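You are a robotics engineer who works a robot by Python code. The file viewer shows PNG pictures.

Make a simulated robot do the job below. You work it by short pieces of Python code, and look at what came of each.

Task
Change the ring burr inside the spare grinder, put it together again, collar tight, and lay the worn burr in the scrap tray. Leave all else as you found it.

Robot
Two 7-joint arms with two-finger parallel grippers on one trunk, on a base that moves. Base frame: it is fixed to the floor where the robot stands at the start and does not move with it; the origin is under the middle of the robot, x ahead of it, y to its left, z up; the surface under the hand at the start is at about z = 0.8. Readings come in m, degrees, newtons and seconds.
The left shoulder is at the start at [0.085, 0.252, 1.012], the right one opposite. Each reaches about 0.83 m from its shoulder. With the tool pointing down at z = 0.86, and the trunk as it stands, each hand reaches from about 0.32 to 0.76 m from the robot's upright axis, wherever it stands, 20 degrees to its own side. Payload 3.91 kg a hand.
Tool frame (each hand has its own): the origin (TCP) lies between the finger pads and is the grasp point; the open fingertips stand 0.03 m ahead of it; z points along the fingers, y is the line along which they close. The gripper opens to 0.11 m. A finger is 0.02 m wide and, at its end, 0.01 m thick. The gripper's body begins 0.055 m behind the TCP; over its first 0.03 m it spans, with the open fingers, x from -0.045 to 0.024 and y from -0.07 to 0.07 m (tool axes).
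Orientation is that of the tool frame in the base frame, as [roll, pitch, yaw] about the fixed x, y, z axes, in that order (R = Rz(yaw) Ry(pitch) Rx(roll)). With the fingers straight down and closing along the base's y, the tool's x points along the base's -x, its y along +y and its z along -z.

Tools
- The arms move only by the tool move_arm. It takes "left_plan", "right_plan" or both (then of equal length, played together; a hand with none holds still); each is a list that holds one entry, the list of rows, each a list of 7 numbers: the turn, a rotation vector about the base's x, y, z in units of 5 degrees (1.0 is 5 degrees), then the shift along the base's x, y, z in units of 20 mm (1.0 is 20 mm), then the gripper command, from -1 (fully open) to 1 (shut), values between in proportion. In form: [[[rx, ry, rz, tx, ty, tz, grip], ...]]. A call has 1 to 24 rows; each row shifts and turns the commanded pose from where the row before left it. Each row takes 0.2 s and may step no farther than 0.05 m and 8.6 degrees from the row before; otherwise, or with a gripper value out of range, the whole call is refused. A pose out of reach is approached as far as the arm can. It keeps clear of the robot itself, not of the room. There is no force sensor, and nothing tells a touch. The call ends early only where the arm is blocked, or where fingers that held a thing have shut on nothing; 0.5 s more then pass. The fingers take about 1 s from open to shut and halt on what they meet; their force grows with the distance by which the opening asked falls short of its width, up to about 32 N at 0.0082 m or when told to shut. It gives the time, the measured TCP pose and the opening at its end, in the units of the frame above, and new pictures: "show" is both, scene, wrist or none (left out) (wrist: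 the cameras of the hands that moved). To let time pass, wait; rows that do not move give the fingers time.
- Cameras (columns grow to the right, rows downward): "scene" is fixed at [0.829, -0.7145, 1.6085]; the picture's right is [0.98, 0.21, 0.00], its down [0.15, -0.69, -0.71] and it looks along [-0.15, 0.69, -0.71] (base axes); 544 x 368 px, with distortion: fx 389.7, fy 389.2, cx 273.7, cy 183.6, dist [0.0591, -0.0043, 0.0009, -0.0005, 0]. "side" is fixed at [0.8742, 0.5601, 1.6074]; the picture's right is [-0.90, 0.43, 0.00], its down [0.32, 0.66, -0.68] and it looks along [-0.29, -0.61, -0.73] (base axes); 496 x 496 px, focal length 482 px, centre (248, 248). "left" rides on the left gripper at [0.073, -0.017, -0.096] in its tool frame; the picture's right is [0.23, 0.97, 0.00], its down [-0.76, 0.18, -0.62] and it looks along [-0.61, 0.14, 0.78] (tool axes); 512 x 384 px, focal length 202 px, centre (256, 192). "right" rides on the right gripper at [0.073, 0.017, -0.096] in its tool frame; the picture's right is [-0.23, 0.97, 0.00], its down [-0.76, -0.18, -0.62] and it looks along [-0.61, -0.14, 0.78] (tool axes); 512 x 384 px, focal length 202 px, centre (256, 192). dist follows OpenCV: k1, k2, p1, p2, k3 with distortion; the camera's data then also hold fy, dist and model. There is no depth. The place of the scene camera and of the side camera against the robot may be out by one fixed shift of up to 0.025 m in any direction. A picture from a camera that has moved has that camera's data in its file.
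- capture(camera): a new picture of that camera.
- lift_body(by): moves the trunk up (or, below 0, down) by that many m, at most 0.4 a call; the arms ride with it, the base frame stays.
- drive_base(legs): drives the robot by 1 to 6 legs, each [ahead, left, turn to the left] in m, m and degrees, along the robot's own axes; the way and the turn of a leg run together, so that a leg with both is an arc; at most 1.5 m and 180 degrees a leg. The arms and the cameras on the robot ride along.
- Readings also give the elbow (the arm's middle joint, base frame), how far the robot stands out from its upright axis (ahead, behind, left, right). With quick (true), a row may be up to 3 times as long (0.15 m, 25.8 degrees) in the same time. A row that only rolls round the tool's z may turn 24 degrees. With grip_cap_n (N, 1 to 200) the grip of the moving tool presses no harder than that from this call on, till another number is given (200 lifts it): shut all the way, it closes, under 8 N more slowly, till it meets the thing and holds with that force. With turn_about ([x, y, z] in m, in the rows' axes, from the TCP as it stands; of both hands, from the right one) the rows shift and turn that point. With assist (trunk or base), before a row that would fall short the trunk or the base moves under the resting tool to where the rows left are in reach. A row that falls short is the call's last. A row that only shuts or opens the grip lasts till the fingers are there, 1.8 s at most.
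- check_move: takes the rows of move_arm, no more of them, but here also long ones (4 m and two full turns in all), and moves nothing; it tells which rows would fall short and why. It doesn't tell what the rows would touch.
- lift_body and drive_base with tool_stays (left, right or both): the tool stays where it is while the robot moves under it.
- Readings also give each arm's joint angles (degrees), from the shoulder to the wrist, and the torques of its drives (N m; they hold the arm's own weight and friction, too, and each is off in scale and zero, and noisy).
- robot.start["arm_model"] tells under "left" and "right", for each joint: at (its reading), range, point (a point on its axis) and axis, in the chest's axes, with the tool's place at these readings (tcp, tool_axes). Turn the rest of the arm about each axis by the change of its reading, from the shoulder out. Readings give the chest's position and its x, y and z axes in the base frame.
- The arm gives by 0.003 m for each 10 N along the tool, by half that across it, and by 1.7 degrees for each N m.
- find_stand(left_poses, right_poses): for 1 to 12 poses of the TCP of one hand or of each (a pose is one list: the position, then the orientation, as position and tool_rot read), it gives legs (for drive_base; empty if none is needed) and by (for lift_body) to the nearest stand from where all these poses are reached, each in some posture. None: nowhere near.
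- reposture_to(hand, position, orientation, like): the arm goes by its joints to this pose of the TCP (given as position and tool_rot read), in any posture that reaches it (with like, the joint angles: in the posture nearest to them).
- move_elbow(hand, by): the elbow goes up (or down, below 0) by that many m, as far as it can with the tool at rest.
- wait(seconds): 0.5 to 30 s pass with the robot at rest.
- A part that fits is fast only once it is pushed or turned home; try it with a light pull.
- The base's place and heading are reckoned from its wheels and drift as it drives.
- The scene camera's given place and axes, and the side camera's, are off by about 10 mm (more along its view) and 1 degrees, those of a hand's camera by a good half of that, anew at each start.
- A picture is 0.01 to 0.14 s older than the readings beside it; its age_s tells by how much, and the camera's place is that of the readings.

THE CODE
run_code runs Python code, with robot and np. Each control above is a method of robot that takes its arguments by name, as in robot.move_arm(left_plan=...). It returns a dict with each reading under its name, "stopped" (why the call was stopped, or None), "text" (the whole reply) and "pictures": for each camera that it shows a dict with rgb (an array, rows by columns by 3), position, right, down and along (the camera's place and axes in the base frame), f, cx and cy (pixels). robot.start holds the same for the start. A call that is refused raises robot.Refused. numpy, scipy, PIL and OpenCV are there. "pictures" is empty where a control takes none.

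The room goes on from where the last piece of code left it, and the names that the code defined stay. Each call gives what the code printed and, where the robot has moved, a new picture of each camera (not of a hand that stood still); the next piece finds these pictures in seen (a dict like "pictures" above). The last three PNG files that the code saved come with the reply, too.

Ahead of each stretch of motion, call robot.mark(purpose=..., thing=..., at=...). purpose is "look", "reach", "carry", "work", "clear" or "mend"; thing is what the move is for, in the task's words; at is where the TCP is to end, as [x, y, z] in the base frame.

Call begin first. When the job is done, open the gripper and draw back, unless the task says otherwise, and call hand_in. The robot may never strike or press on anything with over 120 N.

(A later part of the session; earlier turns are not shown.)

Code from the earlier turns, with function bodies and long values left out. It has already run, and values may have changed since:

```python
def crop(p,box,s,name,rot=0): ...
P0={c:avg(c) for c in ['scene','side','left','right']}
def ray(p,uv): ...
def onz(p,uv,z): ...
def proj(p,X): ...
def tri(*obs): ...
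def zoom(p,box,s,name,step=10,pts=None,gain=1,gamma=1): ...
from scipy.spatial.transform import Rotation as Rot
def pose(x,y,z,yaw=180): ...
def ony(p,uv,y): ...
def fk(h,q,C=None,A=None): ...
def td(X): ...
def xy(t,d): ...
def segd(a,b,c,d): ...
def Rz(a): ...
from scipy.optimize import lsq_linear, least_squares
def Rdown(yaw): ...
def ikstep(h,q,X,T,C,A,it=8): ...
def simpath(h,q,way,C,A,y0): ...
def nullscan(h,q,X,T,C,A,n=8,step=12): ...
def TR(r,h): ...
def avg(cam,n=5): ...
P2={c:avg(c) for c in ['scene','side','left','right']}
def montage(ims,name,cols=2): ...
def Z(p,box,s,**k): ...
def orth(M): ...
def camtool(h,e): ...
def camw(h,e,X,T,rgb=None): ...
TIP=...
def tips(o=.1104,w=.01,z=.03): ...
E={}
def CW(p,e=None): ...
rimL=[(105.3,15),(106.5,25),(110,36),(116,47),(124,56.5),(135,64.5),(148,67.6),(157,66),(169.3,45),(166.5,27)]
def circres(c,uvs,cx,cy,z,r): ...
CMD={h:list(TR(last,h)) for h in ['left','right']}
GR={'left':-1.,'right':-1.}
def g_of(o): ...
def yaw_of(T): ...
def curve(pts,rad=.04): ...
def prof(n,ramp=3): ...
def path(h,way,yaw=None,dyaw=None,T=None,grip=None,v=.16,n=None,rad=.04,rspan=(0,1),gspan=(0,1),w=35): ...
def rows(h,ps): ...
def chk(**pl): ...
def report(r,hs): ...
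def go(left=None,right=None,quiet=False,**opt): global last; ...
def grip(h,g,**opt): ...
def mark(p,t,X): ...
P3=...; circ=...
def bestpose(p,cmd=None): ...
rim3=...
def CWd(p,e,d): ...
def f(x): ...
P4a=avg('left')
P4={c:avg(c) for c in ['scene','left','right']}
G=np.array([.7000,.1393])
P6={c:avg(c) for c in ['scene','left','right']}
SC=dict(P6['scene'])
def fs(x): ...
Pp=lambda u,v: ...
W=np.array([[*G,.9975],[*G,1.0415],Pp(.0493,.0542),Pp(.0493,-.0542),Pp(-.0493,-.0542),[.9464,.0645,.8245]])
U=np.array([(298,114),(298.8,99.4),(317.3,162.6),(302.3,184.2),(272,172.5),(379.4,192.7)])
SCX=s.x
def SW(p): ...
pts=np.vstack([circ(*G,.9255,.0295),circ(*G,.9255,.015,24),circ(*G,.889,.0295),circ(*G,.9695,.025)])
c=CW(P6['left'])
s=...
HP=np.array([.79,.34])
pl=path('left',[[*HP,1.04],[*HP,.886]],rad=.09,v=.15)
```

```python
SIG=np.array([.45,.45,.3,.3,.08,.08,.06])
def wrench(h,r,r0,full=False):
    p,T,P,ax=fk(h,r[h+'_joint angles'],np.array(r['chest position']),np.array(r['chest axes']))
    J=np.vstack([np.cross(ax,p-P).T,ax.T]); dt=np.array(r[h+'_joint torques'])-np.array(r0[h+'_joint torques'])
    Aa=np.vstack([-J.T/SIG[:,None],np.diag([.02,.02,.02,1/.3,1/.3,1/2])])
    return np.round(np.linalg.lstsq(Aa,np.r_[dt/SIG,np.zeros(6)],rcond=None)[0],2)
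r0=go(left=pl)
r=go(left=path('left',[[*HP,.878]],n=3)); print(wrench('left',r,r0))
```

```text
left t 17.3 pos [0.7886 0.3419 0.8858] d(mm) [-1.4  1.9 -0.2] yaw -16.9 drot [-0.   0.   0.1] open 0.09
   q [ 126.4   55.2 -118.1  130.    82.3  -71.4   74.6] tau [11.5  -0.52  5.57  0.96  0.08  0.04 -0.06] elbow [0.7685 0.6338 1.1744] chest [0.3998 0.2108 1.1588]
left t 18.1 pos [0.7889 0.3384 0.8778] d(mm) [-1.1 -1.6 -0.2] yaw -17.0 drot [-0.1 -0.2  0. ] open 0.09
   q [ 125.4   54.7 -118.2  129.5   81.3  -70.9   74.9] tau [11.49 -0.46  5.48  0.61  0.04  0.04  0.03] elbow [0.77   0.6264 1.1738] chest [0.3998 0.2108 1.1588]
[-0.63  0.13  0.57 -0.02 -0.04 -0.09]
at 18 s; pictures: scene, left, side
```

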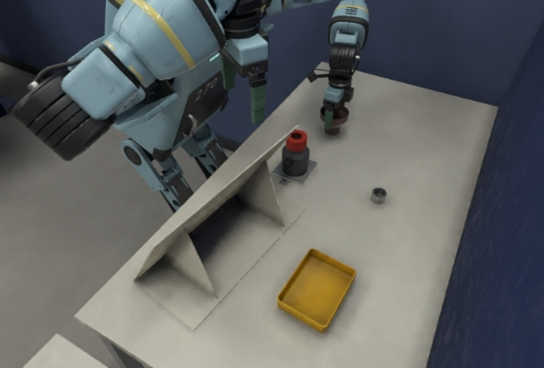

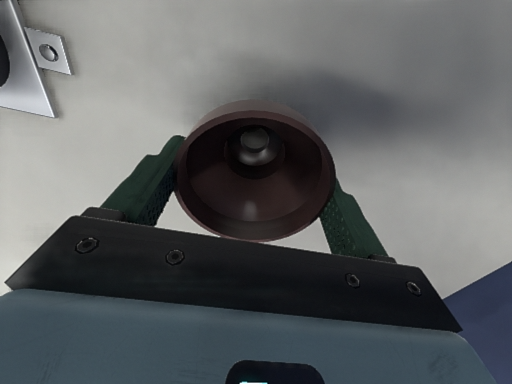

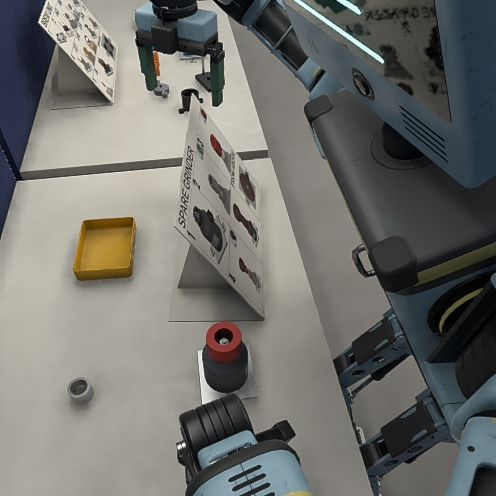

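```python
P7={c:avg(c) for c in ['scene','left','side']}; bestpose(P7['left'],CMD['left'])
zoom(P7['left'],(10,15,100,130),9,'a.png')
zoom(P7['side'],(190,310,265,420),9,'b.png',gamma=.7)
c7=CW(P7['left']);c2=CW(P2['left'])
print(tri((c7,(54.5,117.5)),(c2,(200.3,63.3))),tri((c7,(70.5,74.5)),(c2,(211,48.2))))
r=go(left=path('left',[[*HP,.875]],n=2)); print(wrench('left',r,r0))
```

```text
pose 3 [[-0.7, -1.0, -0.5], [0.4, 0.3, 0.8], [0.4, 0.6, -0.3]]
(array([0.7614, 0.1769, 0.8042]), [0.0002, 0.0002]) (array([0.733 , 0.2094, 0.8037]), [0.0005, 0.0005])
left t 18.9 pos [0.7894 0.3396 0.8753] d(mm) [-0.6 -0.4  0.3] yaw -17.0 drot [ 0. -0.  0.] open 0.09
   q [ 127.7   54.3 -120.2  129.7   82.   -69.8   75.1] tau [ 9.86 -1.46  4.48  0.83 -0.19  0.09  0.06] elbow [0.7706 0.6288 1.1761] chest [0.4001 0.2114 1.1543]
[ 0.12  2.11  5.92 -0.32  0.32 -0.1 ]
at 19 s; pictures: scene, side, a.png, b.png
```

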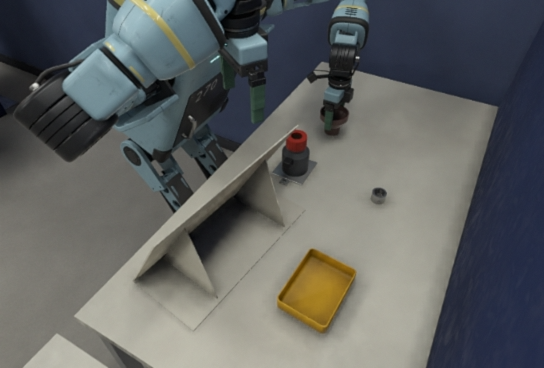

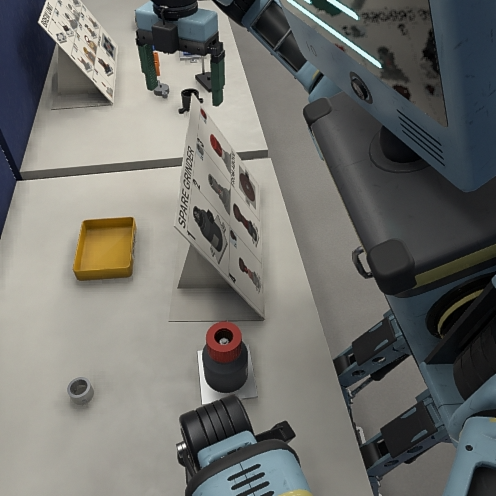

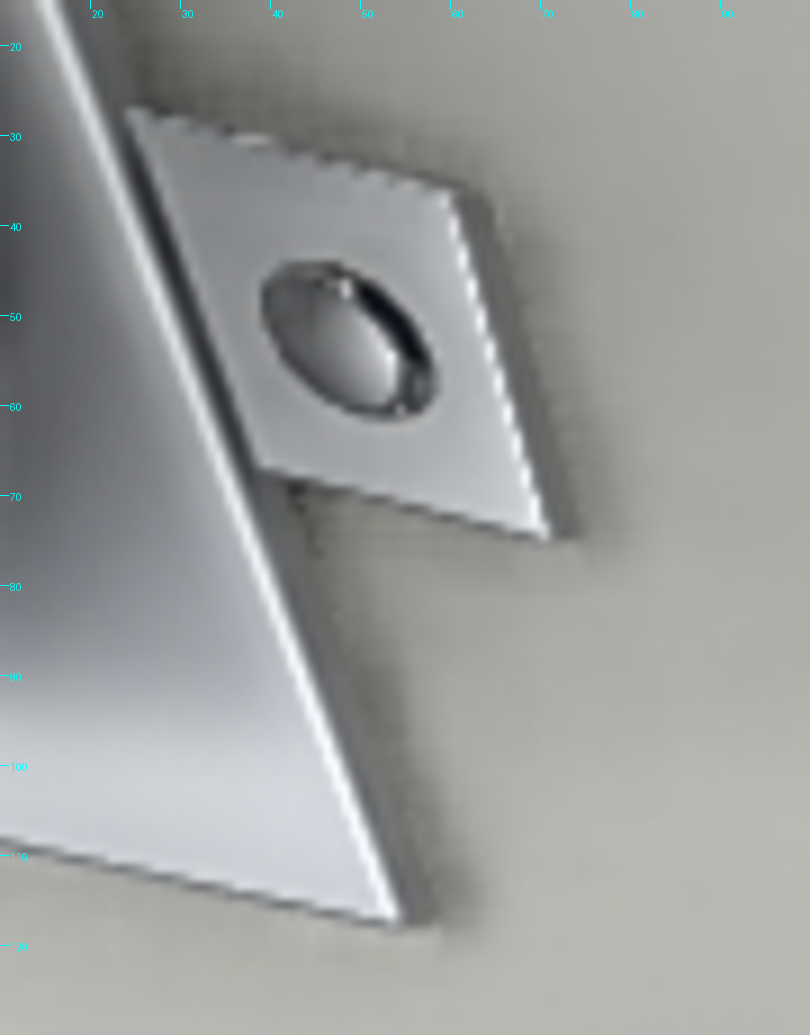

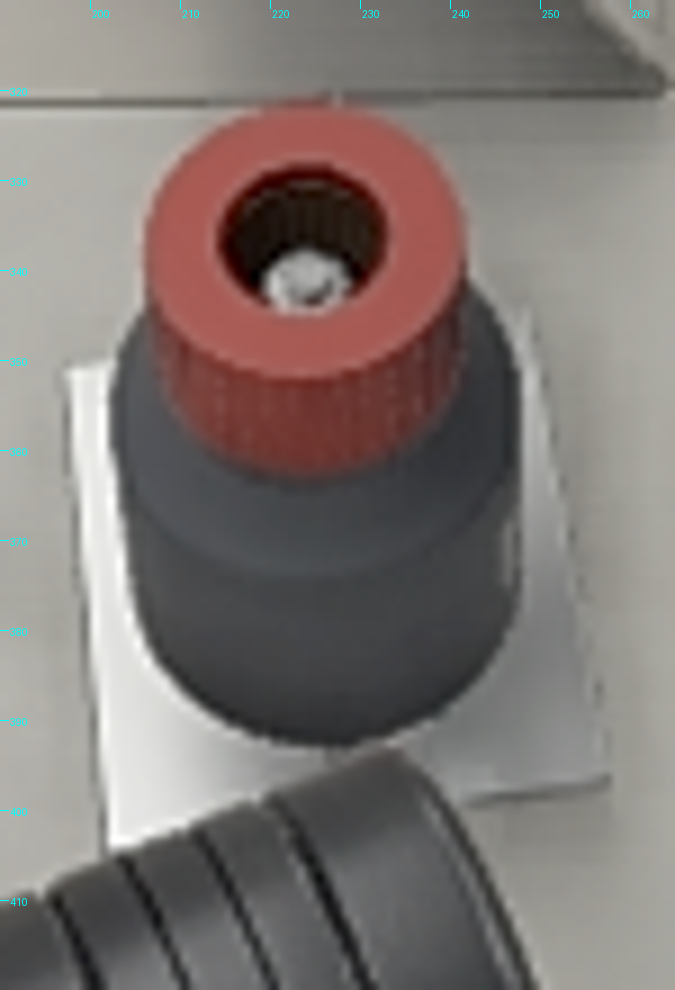

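```python
HP_Z=.877
montage([Z(P2['left'],(0,35,50,85),10),Z(P6['left'],(0,225,50,275),10),Z(P2['right'],(220,55,270,105),10),Z(P3['right'],(288,168,338,218),10)],'a.png')
print(tri((CW(P2['left']),(24,58.5)),(CW(P6['left']),(24.5,252)),(CW(P2['right']),(243.5,80)),(CW(P3['right']),(312,193.5))))
print(onz(CW(P3['left']),(188,0),.8))
SD=dict(P7['side'])
def fd(x):
    c=dict(SD); c['position']=SD['position']+x[:3]; R=Rot.from_rotvec(x[3:]).as_matrix()
    for k in ['right','down','along']: c[k]=R@SD[k]
    return c
Pp=lambda u,v: np.array([*G,.804])+Rz(-17.5)@[u,v,0]
W=np.array([[*G,.9975],[*G,.924],Pp(.049,.054),Pp(.049,-.054),Pp(-.049,-.054),Pp(-.049,.054),[.9464,.0645,.826]])
U=np.array([(222,310.3),(223.8,336.4),(201.7,404.5),(197.3,351),(248.7,344.3),(257.8,396.2),(78.7,387.3)])
s=least_squares(lambda x:np.r_[((proj(fd(x),W)-U)/np.array([.4,.6,.5,.5,.5,.5,2])[:,None]).ravel(),(x[:3]-[-.017,-.01,0])/.012,x[3:]/.015],np.zeros(6)); print(s.x,s.fun[:14]); SDX=s.x
def DW(p): c=fd(SDX); c['rgb']=p['rgb']; return c
print('burr',tri((SW(P0['scene']),(379.4,192.7)),(DW(P0['side']),(78.7,387.3))))
c=DW(P7['side'])
zoom(c,(160,370,320,496),7,'b.png',gamma=.7,pts=proj(c,np.vstack([circ(*HP,.878+.11,.1,90),circ(*HP,.878+.11,.08,30)])))
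```

```text
(array([0.719 , 0.0086, 1.0634]), [0.0048, 0.0027, 0.01, 0.0055])
[0.5895 0.0612 0.8   ]
[-0.0199 -0.0091 -0.0053 -0.0089  0.002  -0.0072] [-0.0159 -0.1193  0.0659  0.4076  0.6277 -0.239   0.0941 -0.5    -0.3202
 -0.3248 -0.4677  0.7728  0.0887  0.2395]
burr (array([0.9466, 0.0625, 0.8244]), [0.0001, 0.0001])
at 19 s; pictures: a.png, b.png
```

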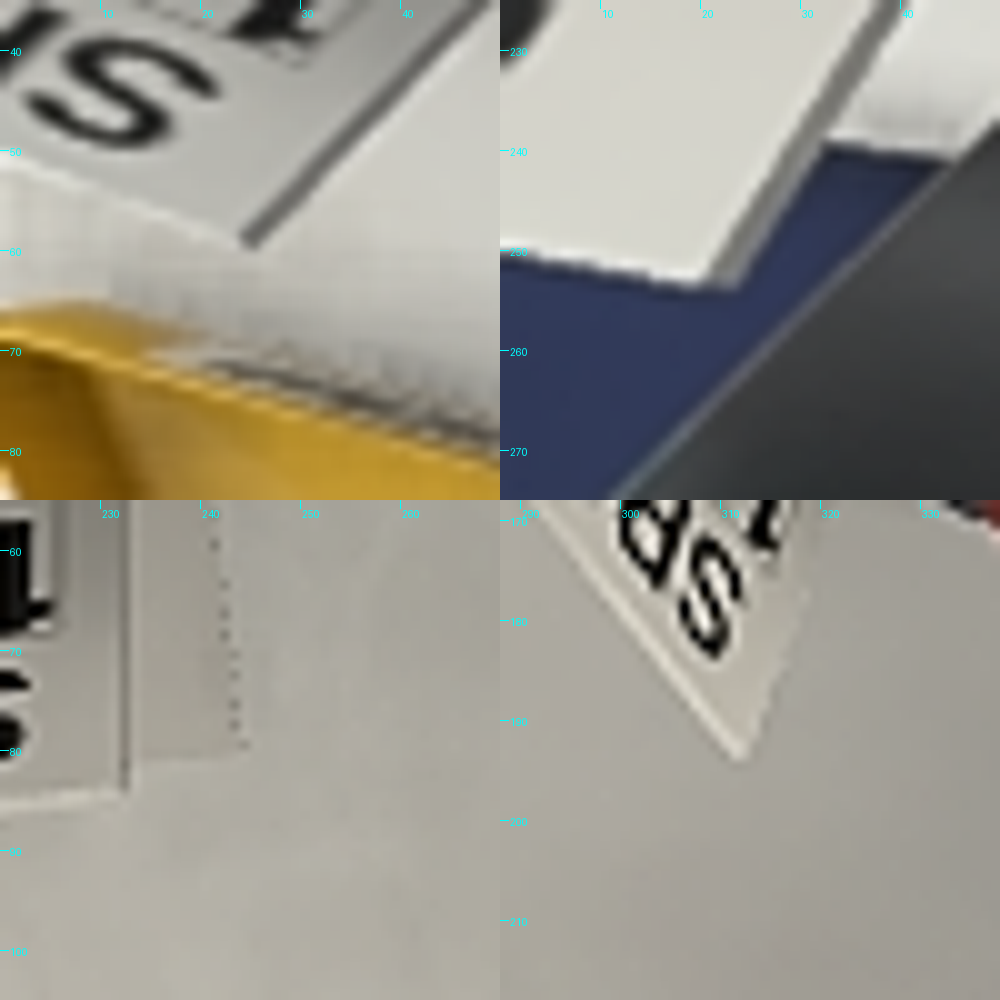

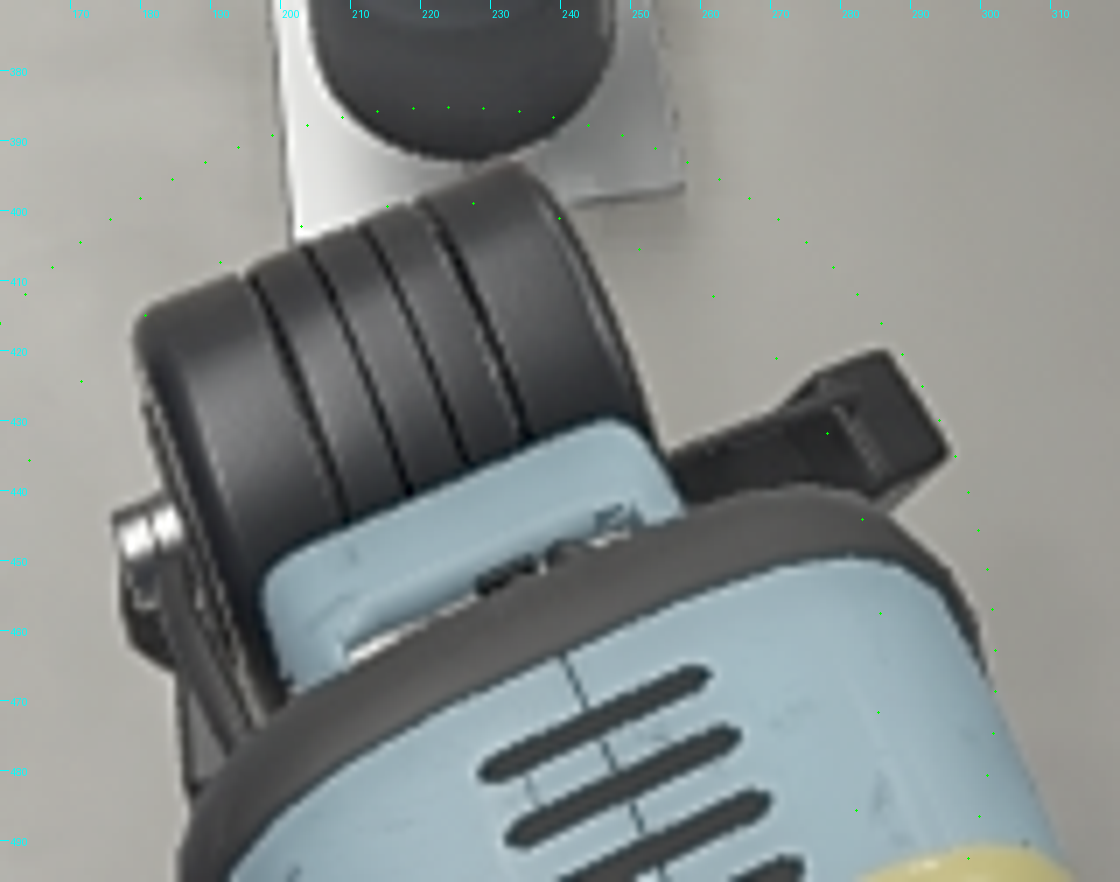

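```python
bTL=tri((CW(P2['left']),(24.5,59.2)),(CW(P6['left']),(21.5,253.8)),(CW(P3['right']),(312,193.7)),(SW(P0['scene']),(298.5,125)),(DW(P0['side']),(174.5,226))); print(bTL); bTL=bTL[0]
bTR=tri((DW(P0['side']),(193,94)),(SW(P0['scene']),(154,245))); print(bTR); bTR=bTR[0]
bBL=onz(DW(P0['side']),(265,319),.8); print(bBL)
mark('clear','hopper',[*HP,.93])
grip('left',-1)
pl=path('left',[[*HP,.99],[*G,.99],[*G,.965]],dyaw=-255,T=Rdown(-272),rad=[.05,.025],w=40,rspan=(.05,1))
print(len(pl),np.abs(np.array(rows('left',pl))).max(0)); chk(left=pl)
```

```text
(array([0.719 , 0.002 , 1.0637]), [0.0017, 0.0007, 0.0004, 0.0016, 0.0017])
(array([ 0.5373, -0.3792,  1.0616]), [0.0009, 0.0009])
[0.5808 0.0624 0.8   ]
left t 19.5 pos [0.7887 0.3409 0.8738] d(mm) [-1.3  0.9 -1.2] yaw -17.0 drot [ 0. -0.  0.] open 0.11
   q [ 127.5   54.3 -120.4  129.7   81.6  -69.7   75.2] tau [10.78 -0.51  5.58  1.2   0.1  -0.01  0.03] elbow [0.7697 0.6265 1.1742] chest [0.4004 0.2113 1.1542]
37 [0.     0.     1.5789 0.1996 0.445  0.4877 1.    ]
check: every row is in reach
at 20 s; pictures: scene, left, side
```

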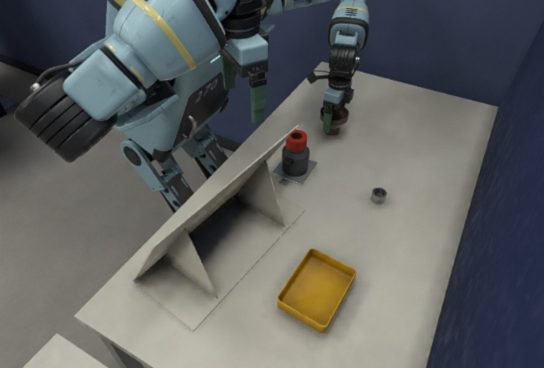

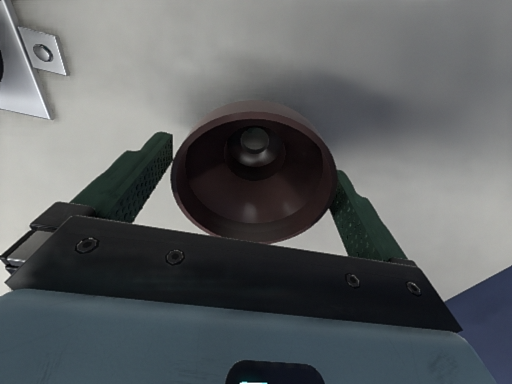

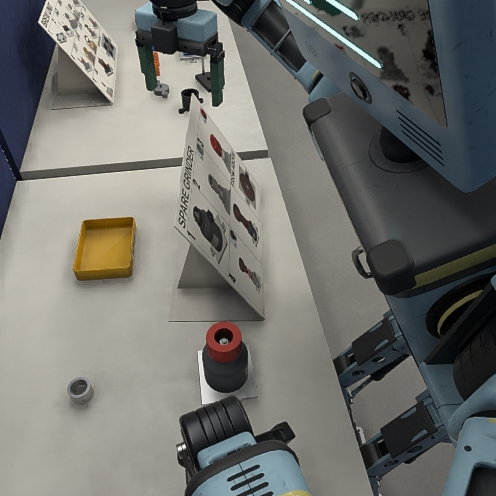

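```python
P8=avg('left'); bestpose(P8,CMD['left'])
mark('reach','collar',[*G,.924])
pl=path('left',[[*HP,.99],[*G,.99],[*G,.965]],dyaw=-255,T=Rdown(-272),rad=[.05,.025],w=42,rspan=(.05,1),grip=g_of(.085),gspan=(.4,.8))
go(left=pl)
P9={c:avg(c) for c in ['scene','left']}; bestpose(P9['left'],CMD['left'])
c=CW(P9['left']); zoom(c,(180,30,330,190),7,'a.png',pts=proj(c,np.vstack([circ(*G,.924,.029),circ(*G,.924,.015,24)])),gamma=.7)
```

```text
pose 3 [[-1.2, 0.6, -0.2], [1.0, -0.2, -0.8], [0.1, -0.3, 1.0]]
left t 24.8 pos [0.7312 0.2133 0.9883] d(mm) [-2.7 -1.6 -1.7] yaw 167.6 drot [ 0.2 -0.2 -0.1] open 0.0929
   q [ 132.4   32.2 -101.7  127.7   99.6  -79.5  -82. ] tau [13.13  0.5   6.02 -0.81  0.04  0.06  0.02] elbow [0.8102 0.5093 1.2306] chest [0.3992 0.2096 1.1574]
left t 27.2 pos [0.7001 0.1383 0.9654] d(mm) [ 0.1 -1.   0.4] yaw 87.9 drot [-0.2 -0.1 -0.1] open 0.0868
   q [ 125.4   17.1  -98.5  119.9   95.4  -80.5 -153.3] tau [13.66  0.76  6.25 -0.66  0.07 -0.03  0.  ] elbow [0.8157 0.4179 1.2003] chest [0.3988 0.2104 1.1596]
pose 3 [[0.3, -0.7, 0.4], [-0.5, 0.4, -0.3], [0.2, 0.3, -0.0]]
at 27 s; pictures: scene, left, side, a.png
```

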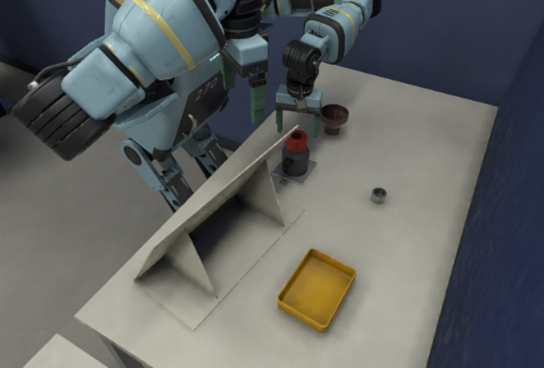

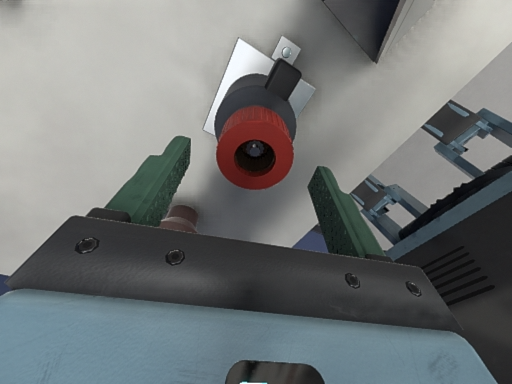

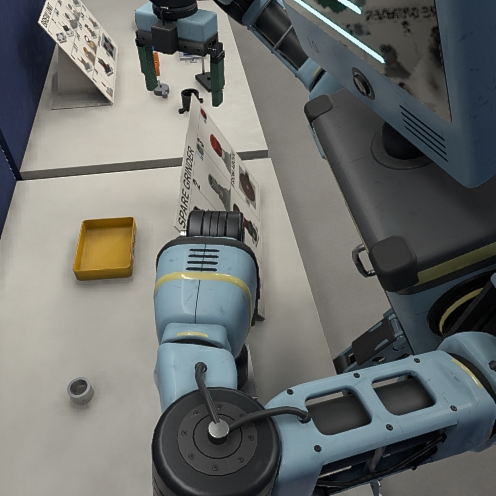

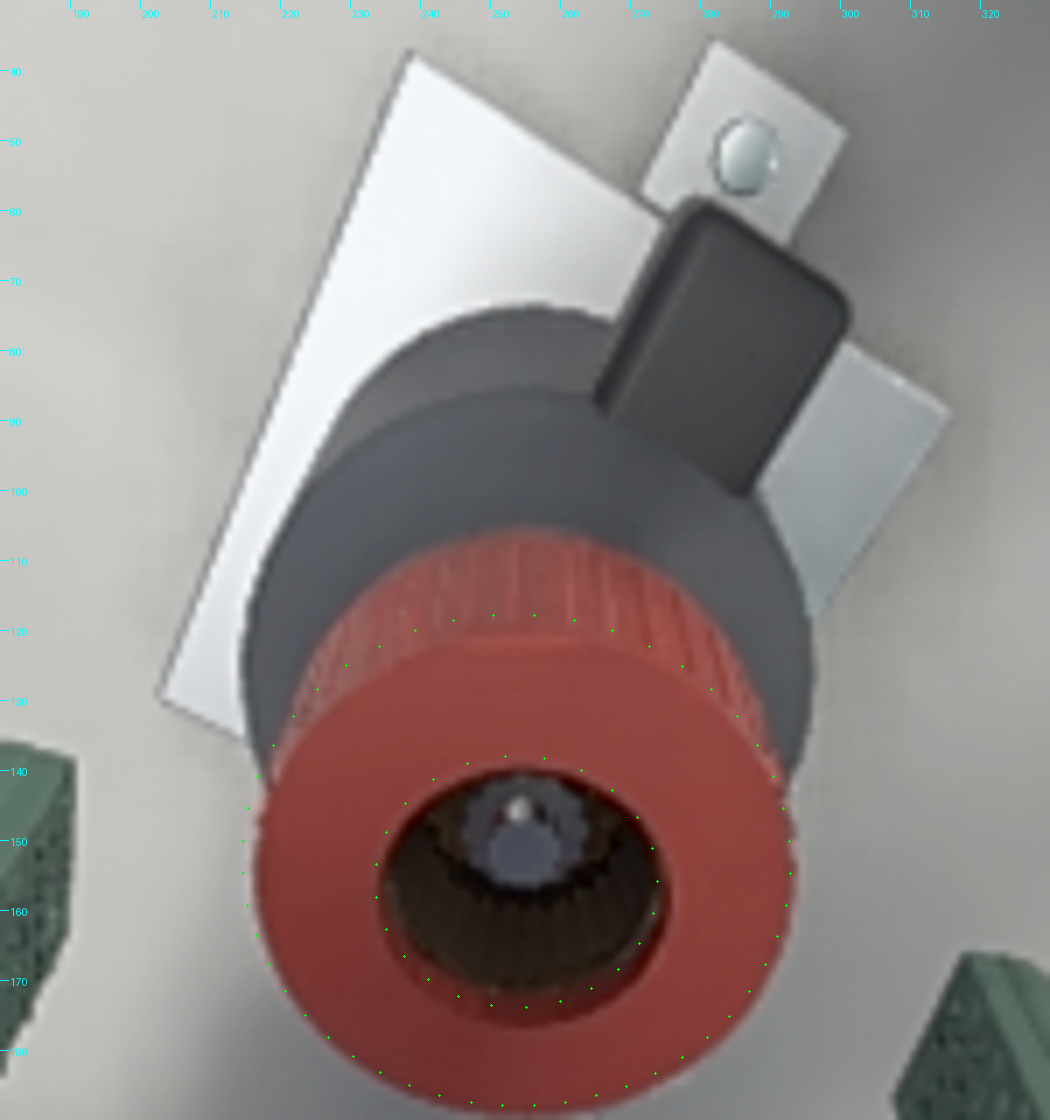

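```python
GEO=dict(gx=.7,gy=.139,zr=.9975,rr=.0454,zp=.804,zt=.803,ya=-17.5,a=.049,b=.054,ta=.0116,tb=.077,zc=.925,rh=.015,w=.0097,ztip=.03)
def PL(g,u,v,z): return np.array([g['gx'],g['gy'],g[z]])+Rz(g['ya'])@[u,v,0]
def pc(i,j): return lambda g:PL(g,i*g['a'],j*g['b'],'zp')
def tc(i,j): return lambda g:PL(g,i*g['ta'],j*g['tb'],'zt')
def cc(z,r): return lambda g:(g['gx'],g['gy'],g[z],g[r])
VIEWS=[
 dict(p=P2['left'],pts=[(pc(-1,1),(203.2,11.7)),(pc(1,1),(200.3,63.3)),(tc(-1,1),(212.3,35.8)),(tc(1,1),(211,48.2))],cir=[(cc('zr','rr'),rimL[:8:2])]),
 dict(p=P3['left'],pts=[(pc(-1,-1),(225.3,43.8)),(pc(-1,1),(299.2,66.1)),(tc(-1,-1),(206.8,70.4)),(tc(-1,1),(304.1,97))],cir=[(cc('zr','rr'),rim3)]),
 dict(p=P4a,pts=[],cir=[(cc('zr','rr'),[(173.3,178),(337,180),(254.5,110.7),(254,242.3)])]),
 dict(p=P7['left'],pts=[(pc(1,1),(54.5,117.5)),(tc(1,1),(70.8,75)),(tc(-1,1),(59.8,35.5))],cir=[]),
 dict(p=P9['left'],pts=[(pc(1,-1),(238.6,36.8)),(pc(-1,-1),(316,88.3)),(pc(1,1),(202.4,129.8)),(tc(1,-1),(282.2,35.2)),(tc(-1,-1),(301.3,48.8))],cir=[(cc('zc','rh'),[(234.2,157.5),(275.5,158),(254.7,139.5),(254.7,176.3)])]),
]
def BA(h='left',views=None,geo=None,prior={}):
    views=VIEWS if views is None else views; geo=GEO if geo is None else geo
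    ks=list(geo); n=len(ks); g0=np.array([geo[k] for k in ks])
    def f(x):
        e=x[:6]; g=dict(zip(ks,x[6:6+n]))
        res=[(proj(camtool(h,e),tips(w=g['w'],z=g['ztip']))-TIP[h]).ravel()/.3,e[:3]/.005,e[3:]/.008,[(g['w']-.0097)/.0005,(g['ztip']-.03)/.001],(x[6:6+n]-g0)/np.array([100 if k.startswith('ya') else .1 for k in ks]),[(g[k]-m)/sg for k,(m,sg) in prior.items()]]
        for i,v in enumerate(views):
            d=x[6+n+6*i:12+n+6*i]; c=CWd(v['p'],e,d); res+=[d[:3]/.0005,d[3:]/.0015]
            for fn,uv in v['pts']: res.append((proj(c,fn(g))[0]-uv)/.4)
            for fn,uv in v['cir']: res.append(circres(c,uv,*fn(g))/.4/max(1,np.sqrt(len(uv)/12)))
        return np.concatenate(res)
    s=least_squares(f,np.r_[E[h],g0,np.zeros(6*len(views))],x_scale='jac')
    sg=np.sqrt(np.diag(np.linalg.inv(s.jac.T@s.jac)))
    print('cost',round(s.cost,1),'e',s.x[:6],sg[:6]); print(', '.join('%s %.4f(%.1f)'%(k,s.x[6+i],sg[6+i]*(1 if k.startswith('ya') else 1e3)) for i,k in enumerate(ks)))
    E[h]=s.x[:6]; geo.update(zip(ks,s.x[6:6+n]))
    for i,v in enumerate(views): v['c']=CWd(v['p'],E[h],s.x[6+n+6*i:12+n+6*i]); v['d']=s.x[6+n+6*i:12+n+6*i]
    return s
s=BA()
for v in VIEWS: print(v['d'])
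```

```text
cost 15.6 e [-0.0021  0.0022  0.0023  0.0035  0.0013 -0.0011] [0.0003 0.0003 0.001  0.0014 0.0017 0.0019]
gx 0.6987(0.4), gy 0.1394(0.3), zr 0.9992(1.2), rr 0.0449(0.3), zp 0.8039(1.3), zt 0.8030(1.3), ya -17.5085(0.2), a 0.0489(0.2), b 0.0542(0.2), ta 0.0117(0.1), tb 0.0764(0.3), zc 0.9247(1.3), rh 0.0154(0.2), w 0.0096(0.1), ztip 0.0299(1.0)
[ 0.0002 -0.0002 -0.     -0.0008 -0.0013  0.0002]
[-0.0002  0.001  -0.0001  0.0006  0.0007  0.0001]
[ 0.0001 -0.      0.0002 -0.     -0.0002 -0.    ]
[ 0.0001 -0.      0.0001 -0.0001  0.0001  0.0005]
[-0.0002 -0.0008 -0.0001 -0.0011  0.     -0.0001]
at 27 s; pictures: none, as the robot has not moved
```

```python
G=np.array([.6992,.1396])
r0=go(left=path('left',[[*G,.925]],v=.08,grip=g_of(.072)))
P10a=avg('left'); bestpose(P10a,CMD['left'])
r=grip('left',1,grip_cap_n=200); print(wrench('left',r,r0))
P10={c:avg(c) for c in ['scene','left','right']}; bestpose(P10['left'],CMD['left'])
montage([Z(CW(p),(170,90,340,240),5,pts=proj(CW(p),np.vstack([circ(*G,.9247,.029),circ(*G,.9247,.0154,24)])),gamma=.7) for p in (P10a,P10['left'])],'a.png')
```

```text
left t 28.7 pos [0.698  0.1389 0.9235] d(mm) [-1.2 -0.7 -1.5] yaw 87.9 drot [-0.2  0.  -0.1] open 0.072
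   q [ 121.3   16.6 -102.1  119.8   89.6  -78.1 -152.3] tau [13.47  1.04  6.72  0.27 -0.02  0.08  0.05] elbow [0.8234 0.4147 1.1775] chest [0.3988 0.2104 1.1596]
pose 3 [[-0.2, -0.7, -0.4], [-0.7, 0.6, -0.7], [1.0, 0.0, 1.1]]
left t 29.7 pos [0.6979 0.139  0.9235] d(mm) [-1.3 -0.6 -1.5] yaw 87.9 drot [-0.2  0.  -0.1] open 0.0574
   q [ 121.3   16.6 -102.1  119.8   89.6  -78.1 -152.3] tau [13.82  0.7   6.14 -0.05  0.07 -0.05  0.04] elbow [0.8234 0.4147 1.1775] chest [0.3988 0.2104 1.1596]
[-0.44  0.39  0.68 -0.23 -0.07  0.01]
pose 3 [[-0.3, -0.6, -0.4], [-0.7, 0.6, -0.7], [1.0, -0.0, 1.1]]
at 30 s; pictures: scene, left, side, a.png
```

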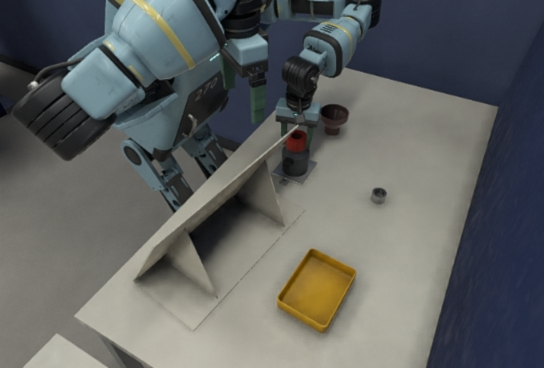

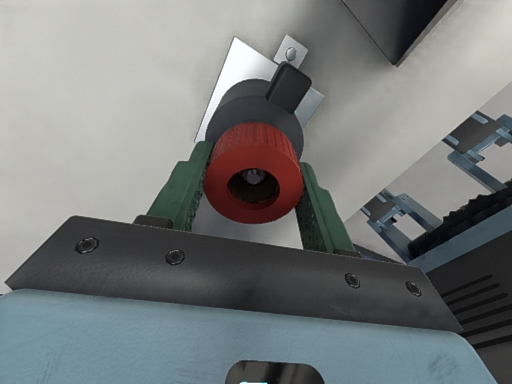

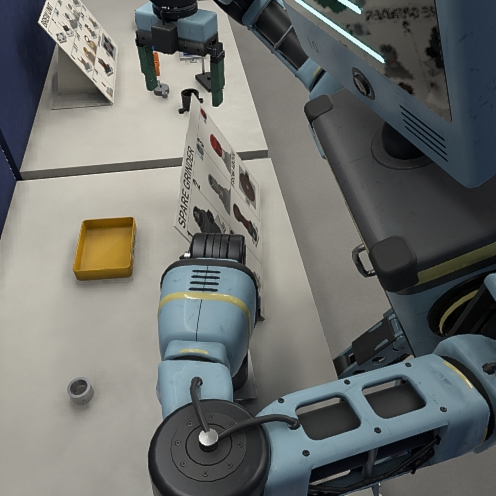

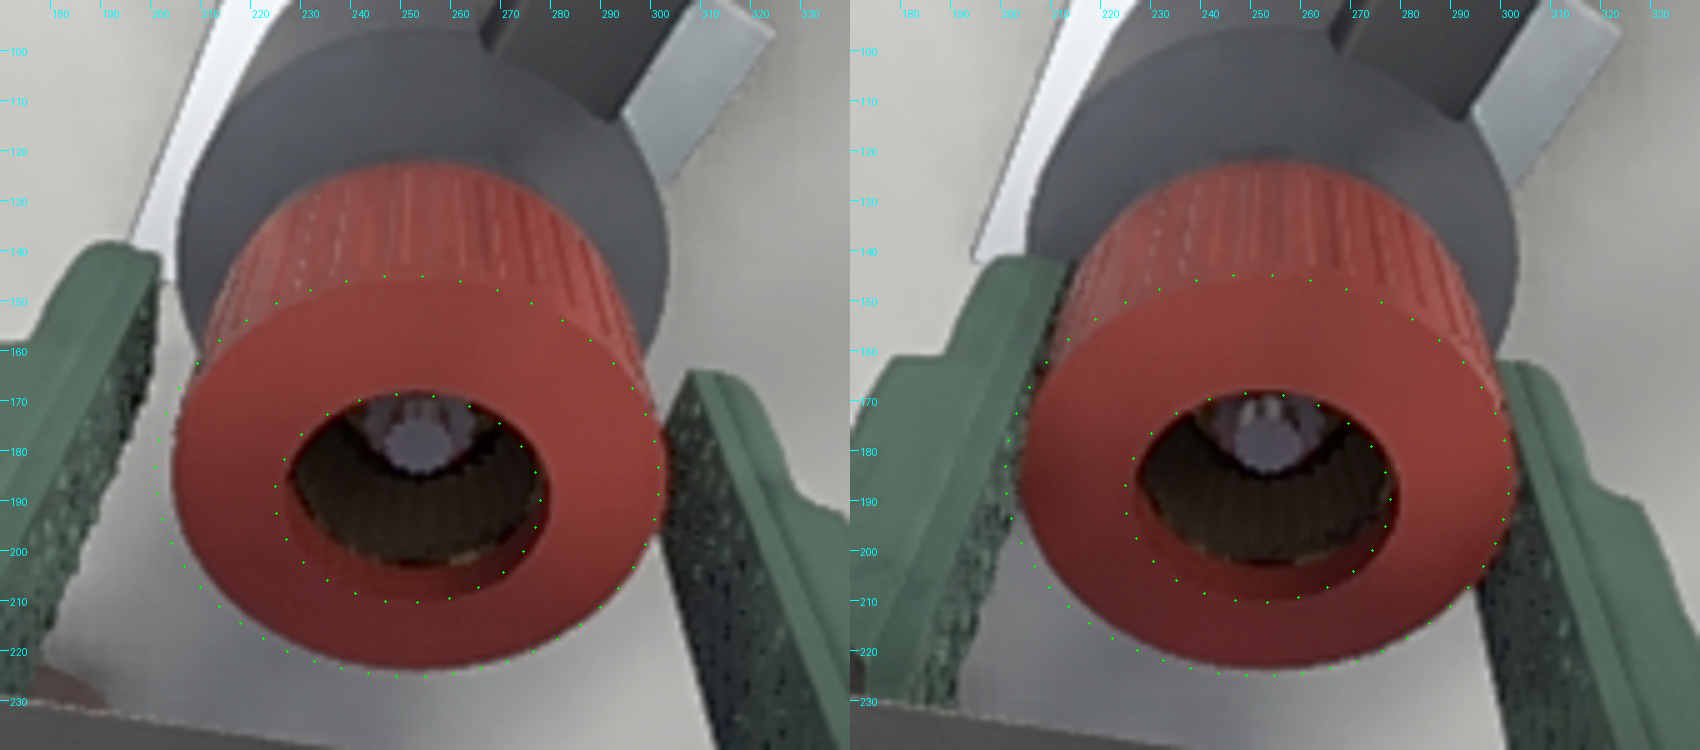

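```python
rfree=r0
mark('work','collar',[*G,.929])
r=go(left=path('left',[[*G,.9267]],dyaw=160,n=24)); print(wrench('left',r,rfree))
P11={c:avg(c) for c in ['scene','left','right']}; bestpose(P11['left'],CMD['left'])
montage([Z(p['left'],(170,70,340,240),4,gamma=.7) for p in (P10,P11)]+[Z(p['scene'],(275,120,320,165),15,gamma=.7) for p in (P10,P11)],'a.png')
```

```text
left t 34.8 pos [0.6999 0.1394 0.9256] d(mm) [ 0.7 -0.2 -1.1] yaw -111.8 drot [ 0.1 -0.   0.2] open 0.0574
   q [ 122.    16.4 -102.3  119.8   90.2  -78.1    8. ] tau [14.27 -0.37  7.99 -1.51 -0.44  0.57  0.02] elbow [0.8222 0.4142 1.1814] chest [0.4    0.2114 1.1589]
[-1.6   6.57 -0.96 -0.57 -0.16  0.02]
pose 3 [[0.8, 0.0, -0.3], [-0.9, -0.3, -0.4], [0.1, 0.2, 0.8]]
at 35 s; pictures: scene, left, side, a.png
```

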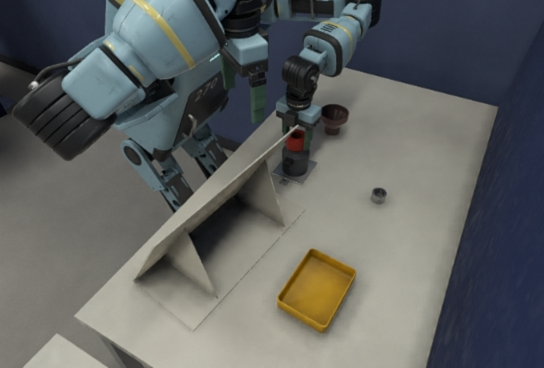

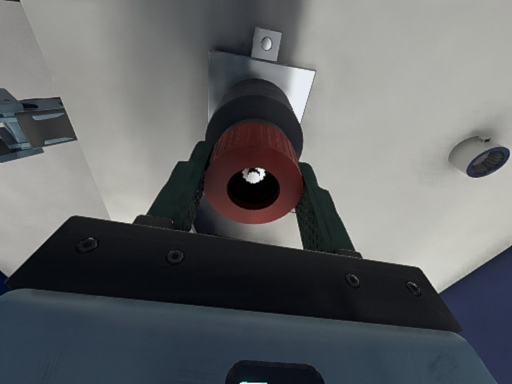

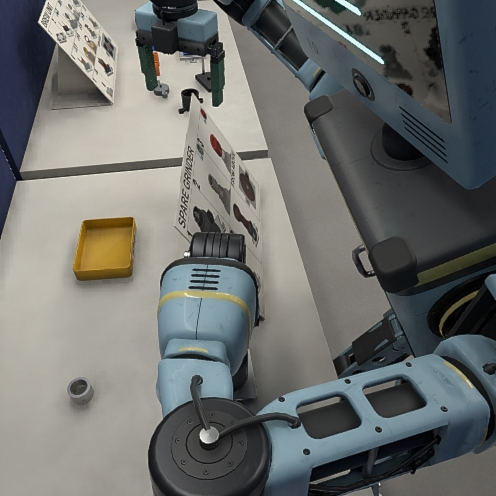

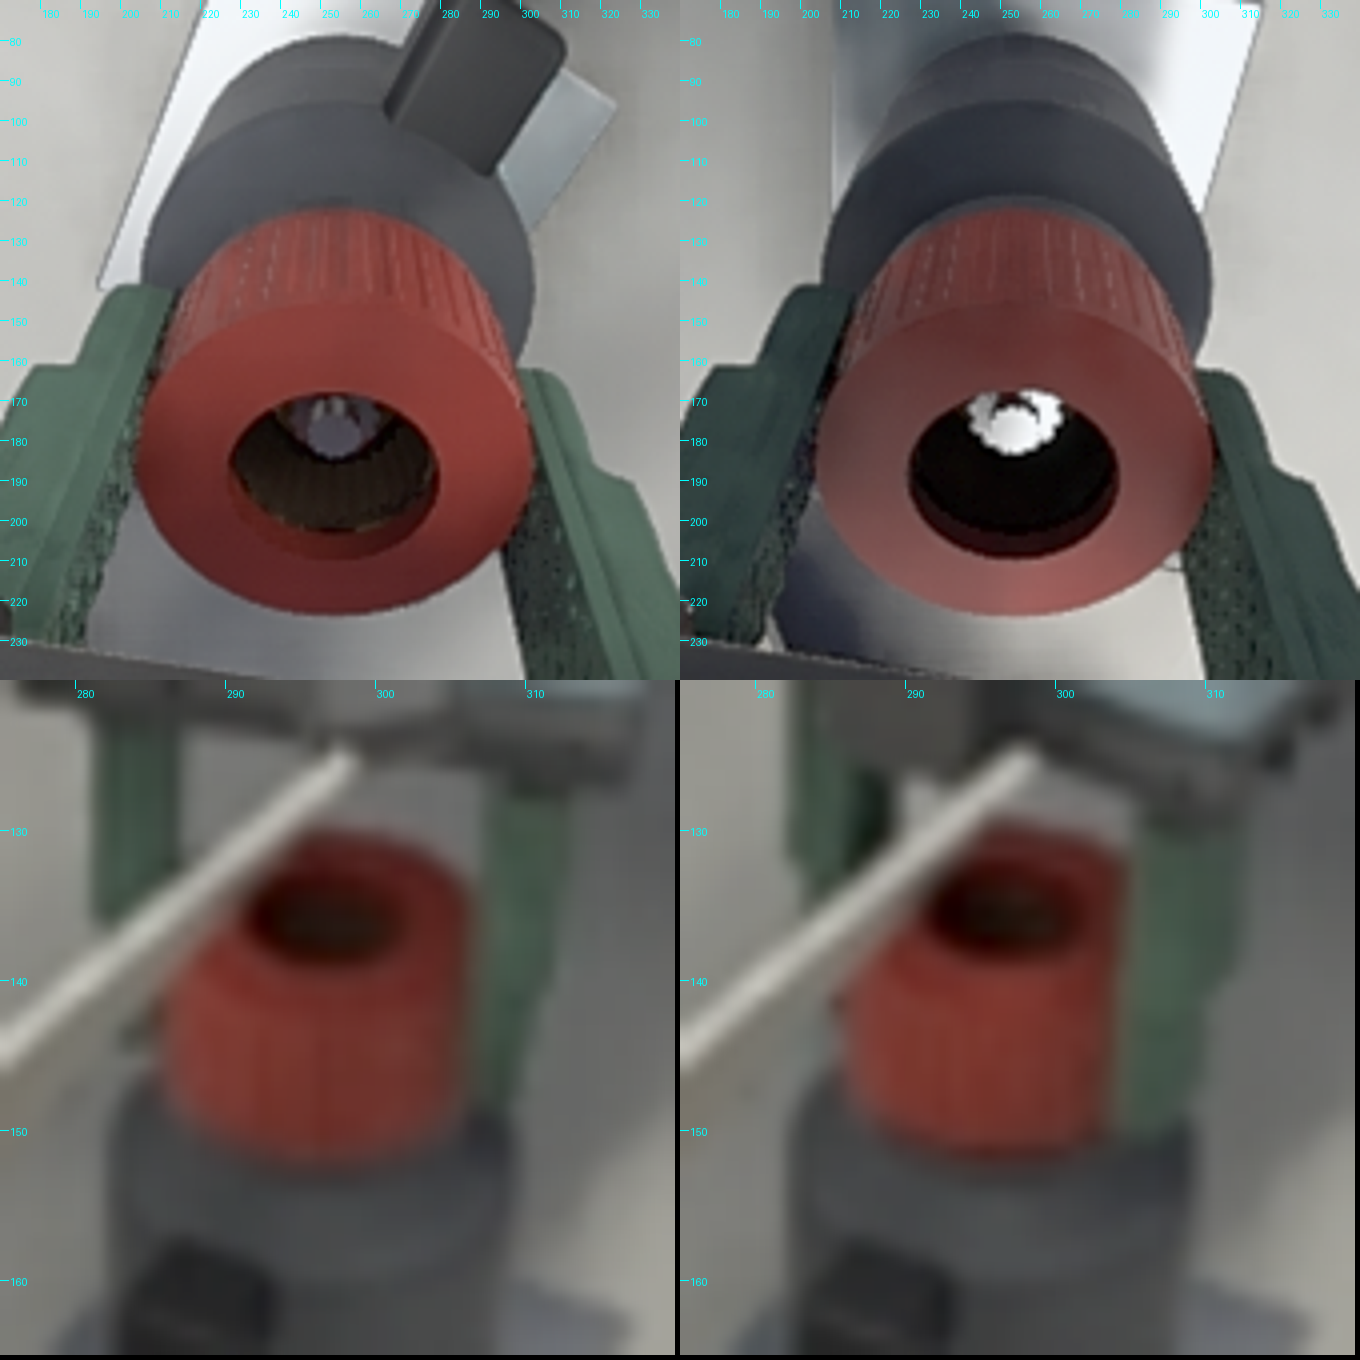

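```python
r=go(left=path('left',[[*G,.9305]],dyaw=160,n=24)); print(wrench('left',r,rfree))
P12={c:avg(c) for c in ['scene','left','right']}; bestpose(P12['left'],CMD['left'])
montage([Z(p['left'],(190,90,320,230),5,gamma=.7) for p in (P10,P12)]+[Z(p['scene'],(275,120,320,165),15,gamma=.7) for p in (P10,P12)],'a.png')
```

```text
left t 39.9 pos [0.6986 0.1393 0.9272] d(mm) [-0.6 -0.3 -3.3] yaw 48.3 drot [-0.2  0.2  0.3] open 0.0574
   q [ 123.1   16.4 -102.9  120.    90.9  -77.   168. ] tau [16.66  1.44  9.97 -1.07 -0.39  0.24  0.  ] elbow [0.8229 0.4168 1.1831] chest [0.3987 0.2117 1.158 ]
[-2.42  2.58 -9.45 -0.16 -0.2   0.04]
pose 3 [[-0.2, -0.3, -0.7], [-0.2, 0.4, -1.9], [0.4, -0.0, 2.6]]
at 40 s; pictures: scene, left, side, a.png
```

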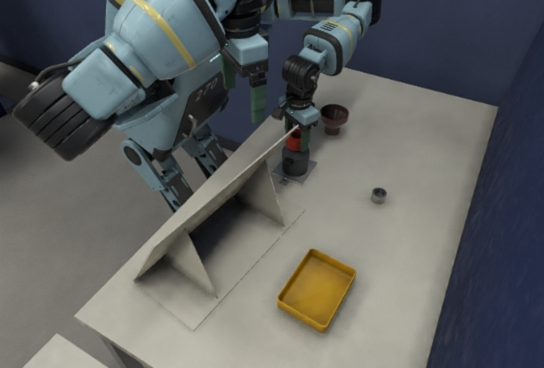

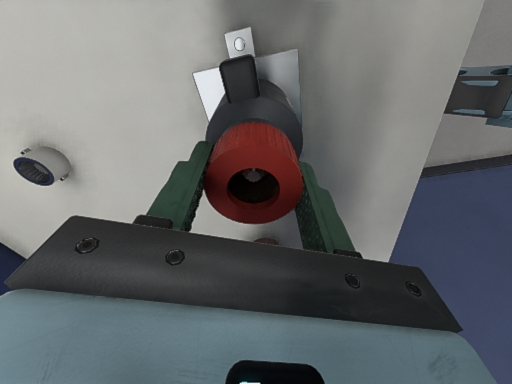

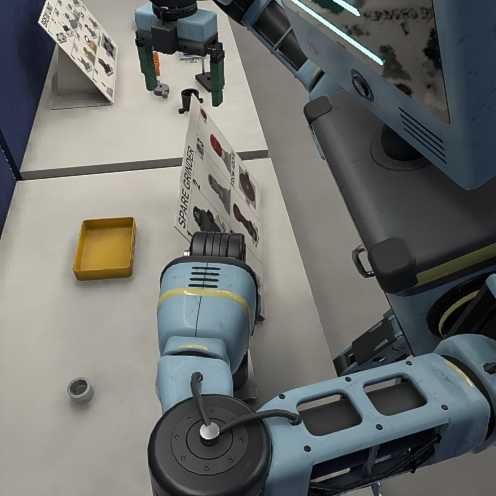

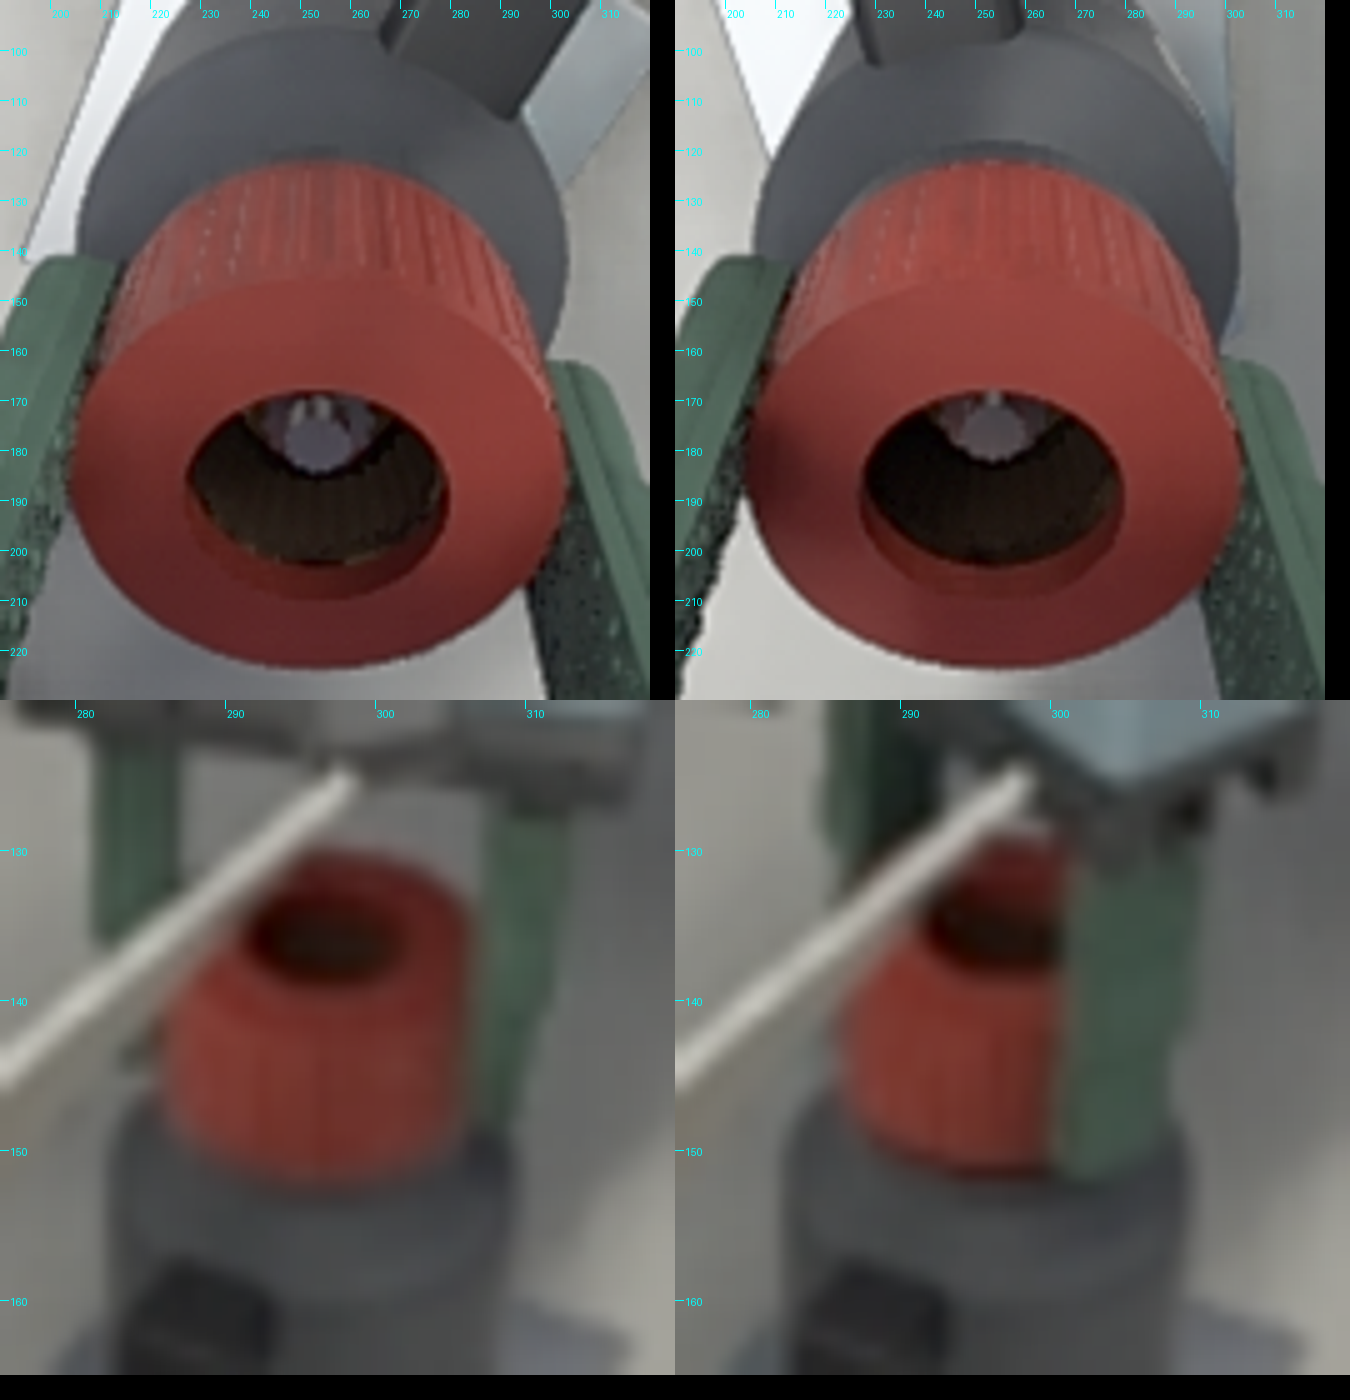

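```python
def regrip(h,dyaw,z,o=.074):
    X=np.array([*G,z]); T=CMD[h][1]; g=g_of(o)
    ps=[(X,T,GR[h]),(X,T,g)]
    n=int(np.ceil(abs(dyaw)/20))+3
    ps+=[(X,Rz(dyaw*s)@T,g) for s in prof(n)]
    return go(**{h:ps})
rfree=regrip('left',-320,.9277)
P13a=avg('left'); bestpose(P13a,CMD['left'])
r=grip('left',1); print(wrench('left',r,rfree))
P13b=avg('left'); bestpose(P13b,CMD['left'])
r=go(left=path('left',[[*G,.9312]],dyaw=160,n=24)); print(wrench('left',r,rfree))
P13={c:avg(c) for c in ['scene','left','right']}; bestpose(P13['left'],CMD['left'])
montage([Z(p,(190,90,320,230),5,gamma=.7) for p in (P10['left'],P13a,P13b,P13['left'])],'a.png')
```

```text
left t 44.6 pos [0.6987 0.1367 0.928 ] d(mm) [-0.5 -2.9  0.3] yaw 87.8 drot [-0.  -0.2 -0.2] open 0.0736
   q [ 121.5   16.3 -101.5  119.5   90.1  -78.8 -152.5] tau [13.77  0.35  6.36  0.33  0.1  -0.02 -0.01] elbow [0.8233 0.4128 1.1764] chest [0.3997 0.211  1.1583]
pose 3 [[0.2, -1.5, 0.7], [-0.9, 0.0, -1.0], [0.7, 1.4, 0.4]]
left t 45.6 pos [0.6979 0.1382 0.9285] d(mm) [-1.3 -1.4  0.8] yaw 87.9 drot [-0.  -0.1 -0.1] open 0.0576
   q [ 121.5   16.3 -101.4  119.6   90.1  -78.8 -152.3] tau [13.63  0.3   6.83 -0.06  0.12  0.04  0.01] elbow [0.8233 0.4128 1.1764] chest [0.3996 0.2111 1.1583]
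[-0.4   0.99 -0.74 -0.13 -0.12 -0.03]
pose 3 [[-0.6, -0.2, 0.7], [-0.1, -0.9, -0.7], [0.7, 1.2, -0.1]]
left t 50.7 pos [0.6991 0.14   0.9285] d(mm) [-0.1  0.4 -2.7] yaw -111.7 drot [0.  0.1 0.3] open 0.0576
   q [ 123.1   16.8 -102.4  120.2   91.2  -77.7    7.9] tau [15.7   0.12  9.77 -0.53  0.06  0.52  0.08] elbow [0.8196 0.414  1.1825] chest [0.3999 0.2116 1.1569]
[-0.07  3.5  -8.33 -0.14 -0.22 -0.1 ]
pose 3 [[0.4, 0.3, -0.6], [-1.0, -0.2, -1.5], [0.5, -0.1, 2.1]]
at 51 s; pictures: scene, left, side, a.png
```

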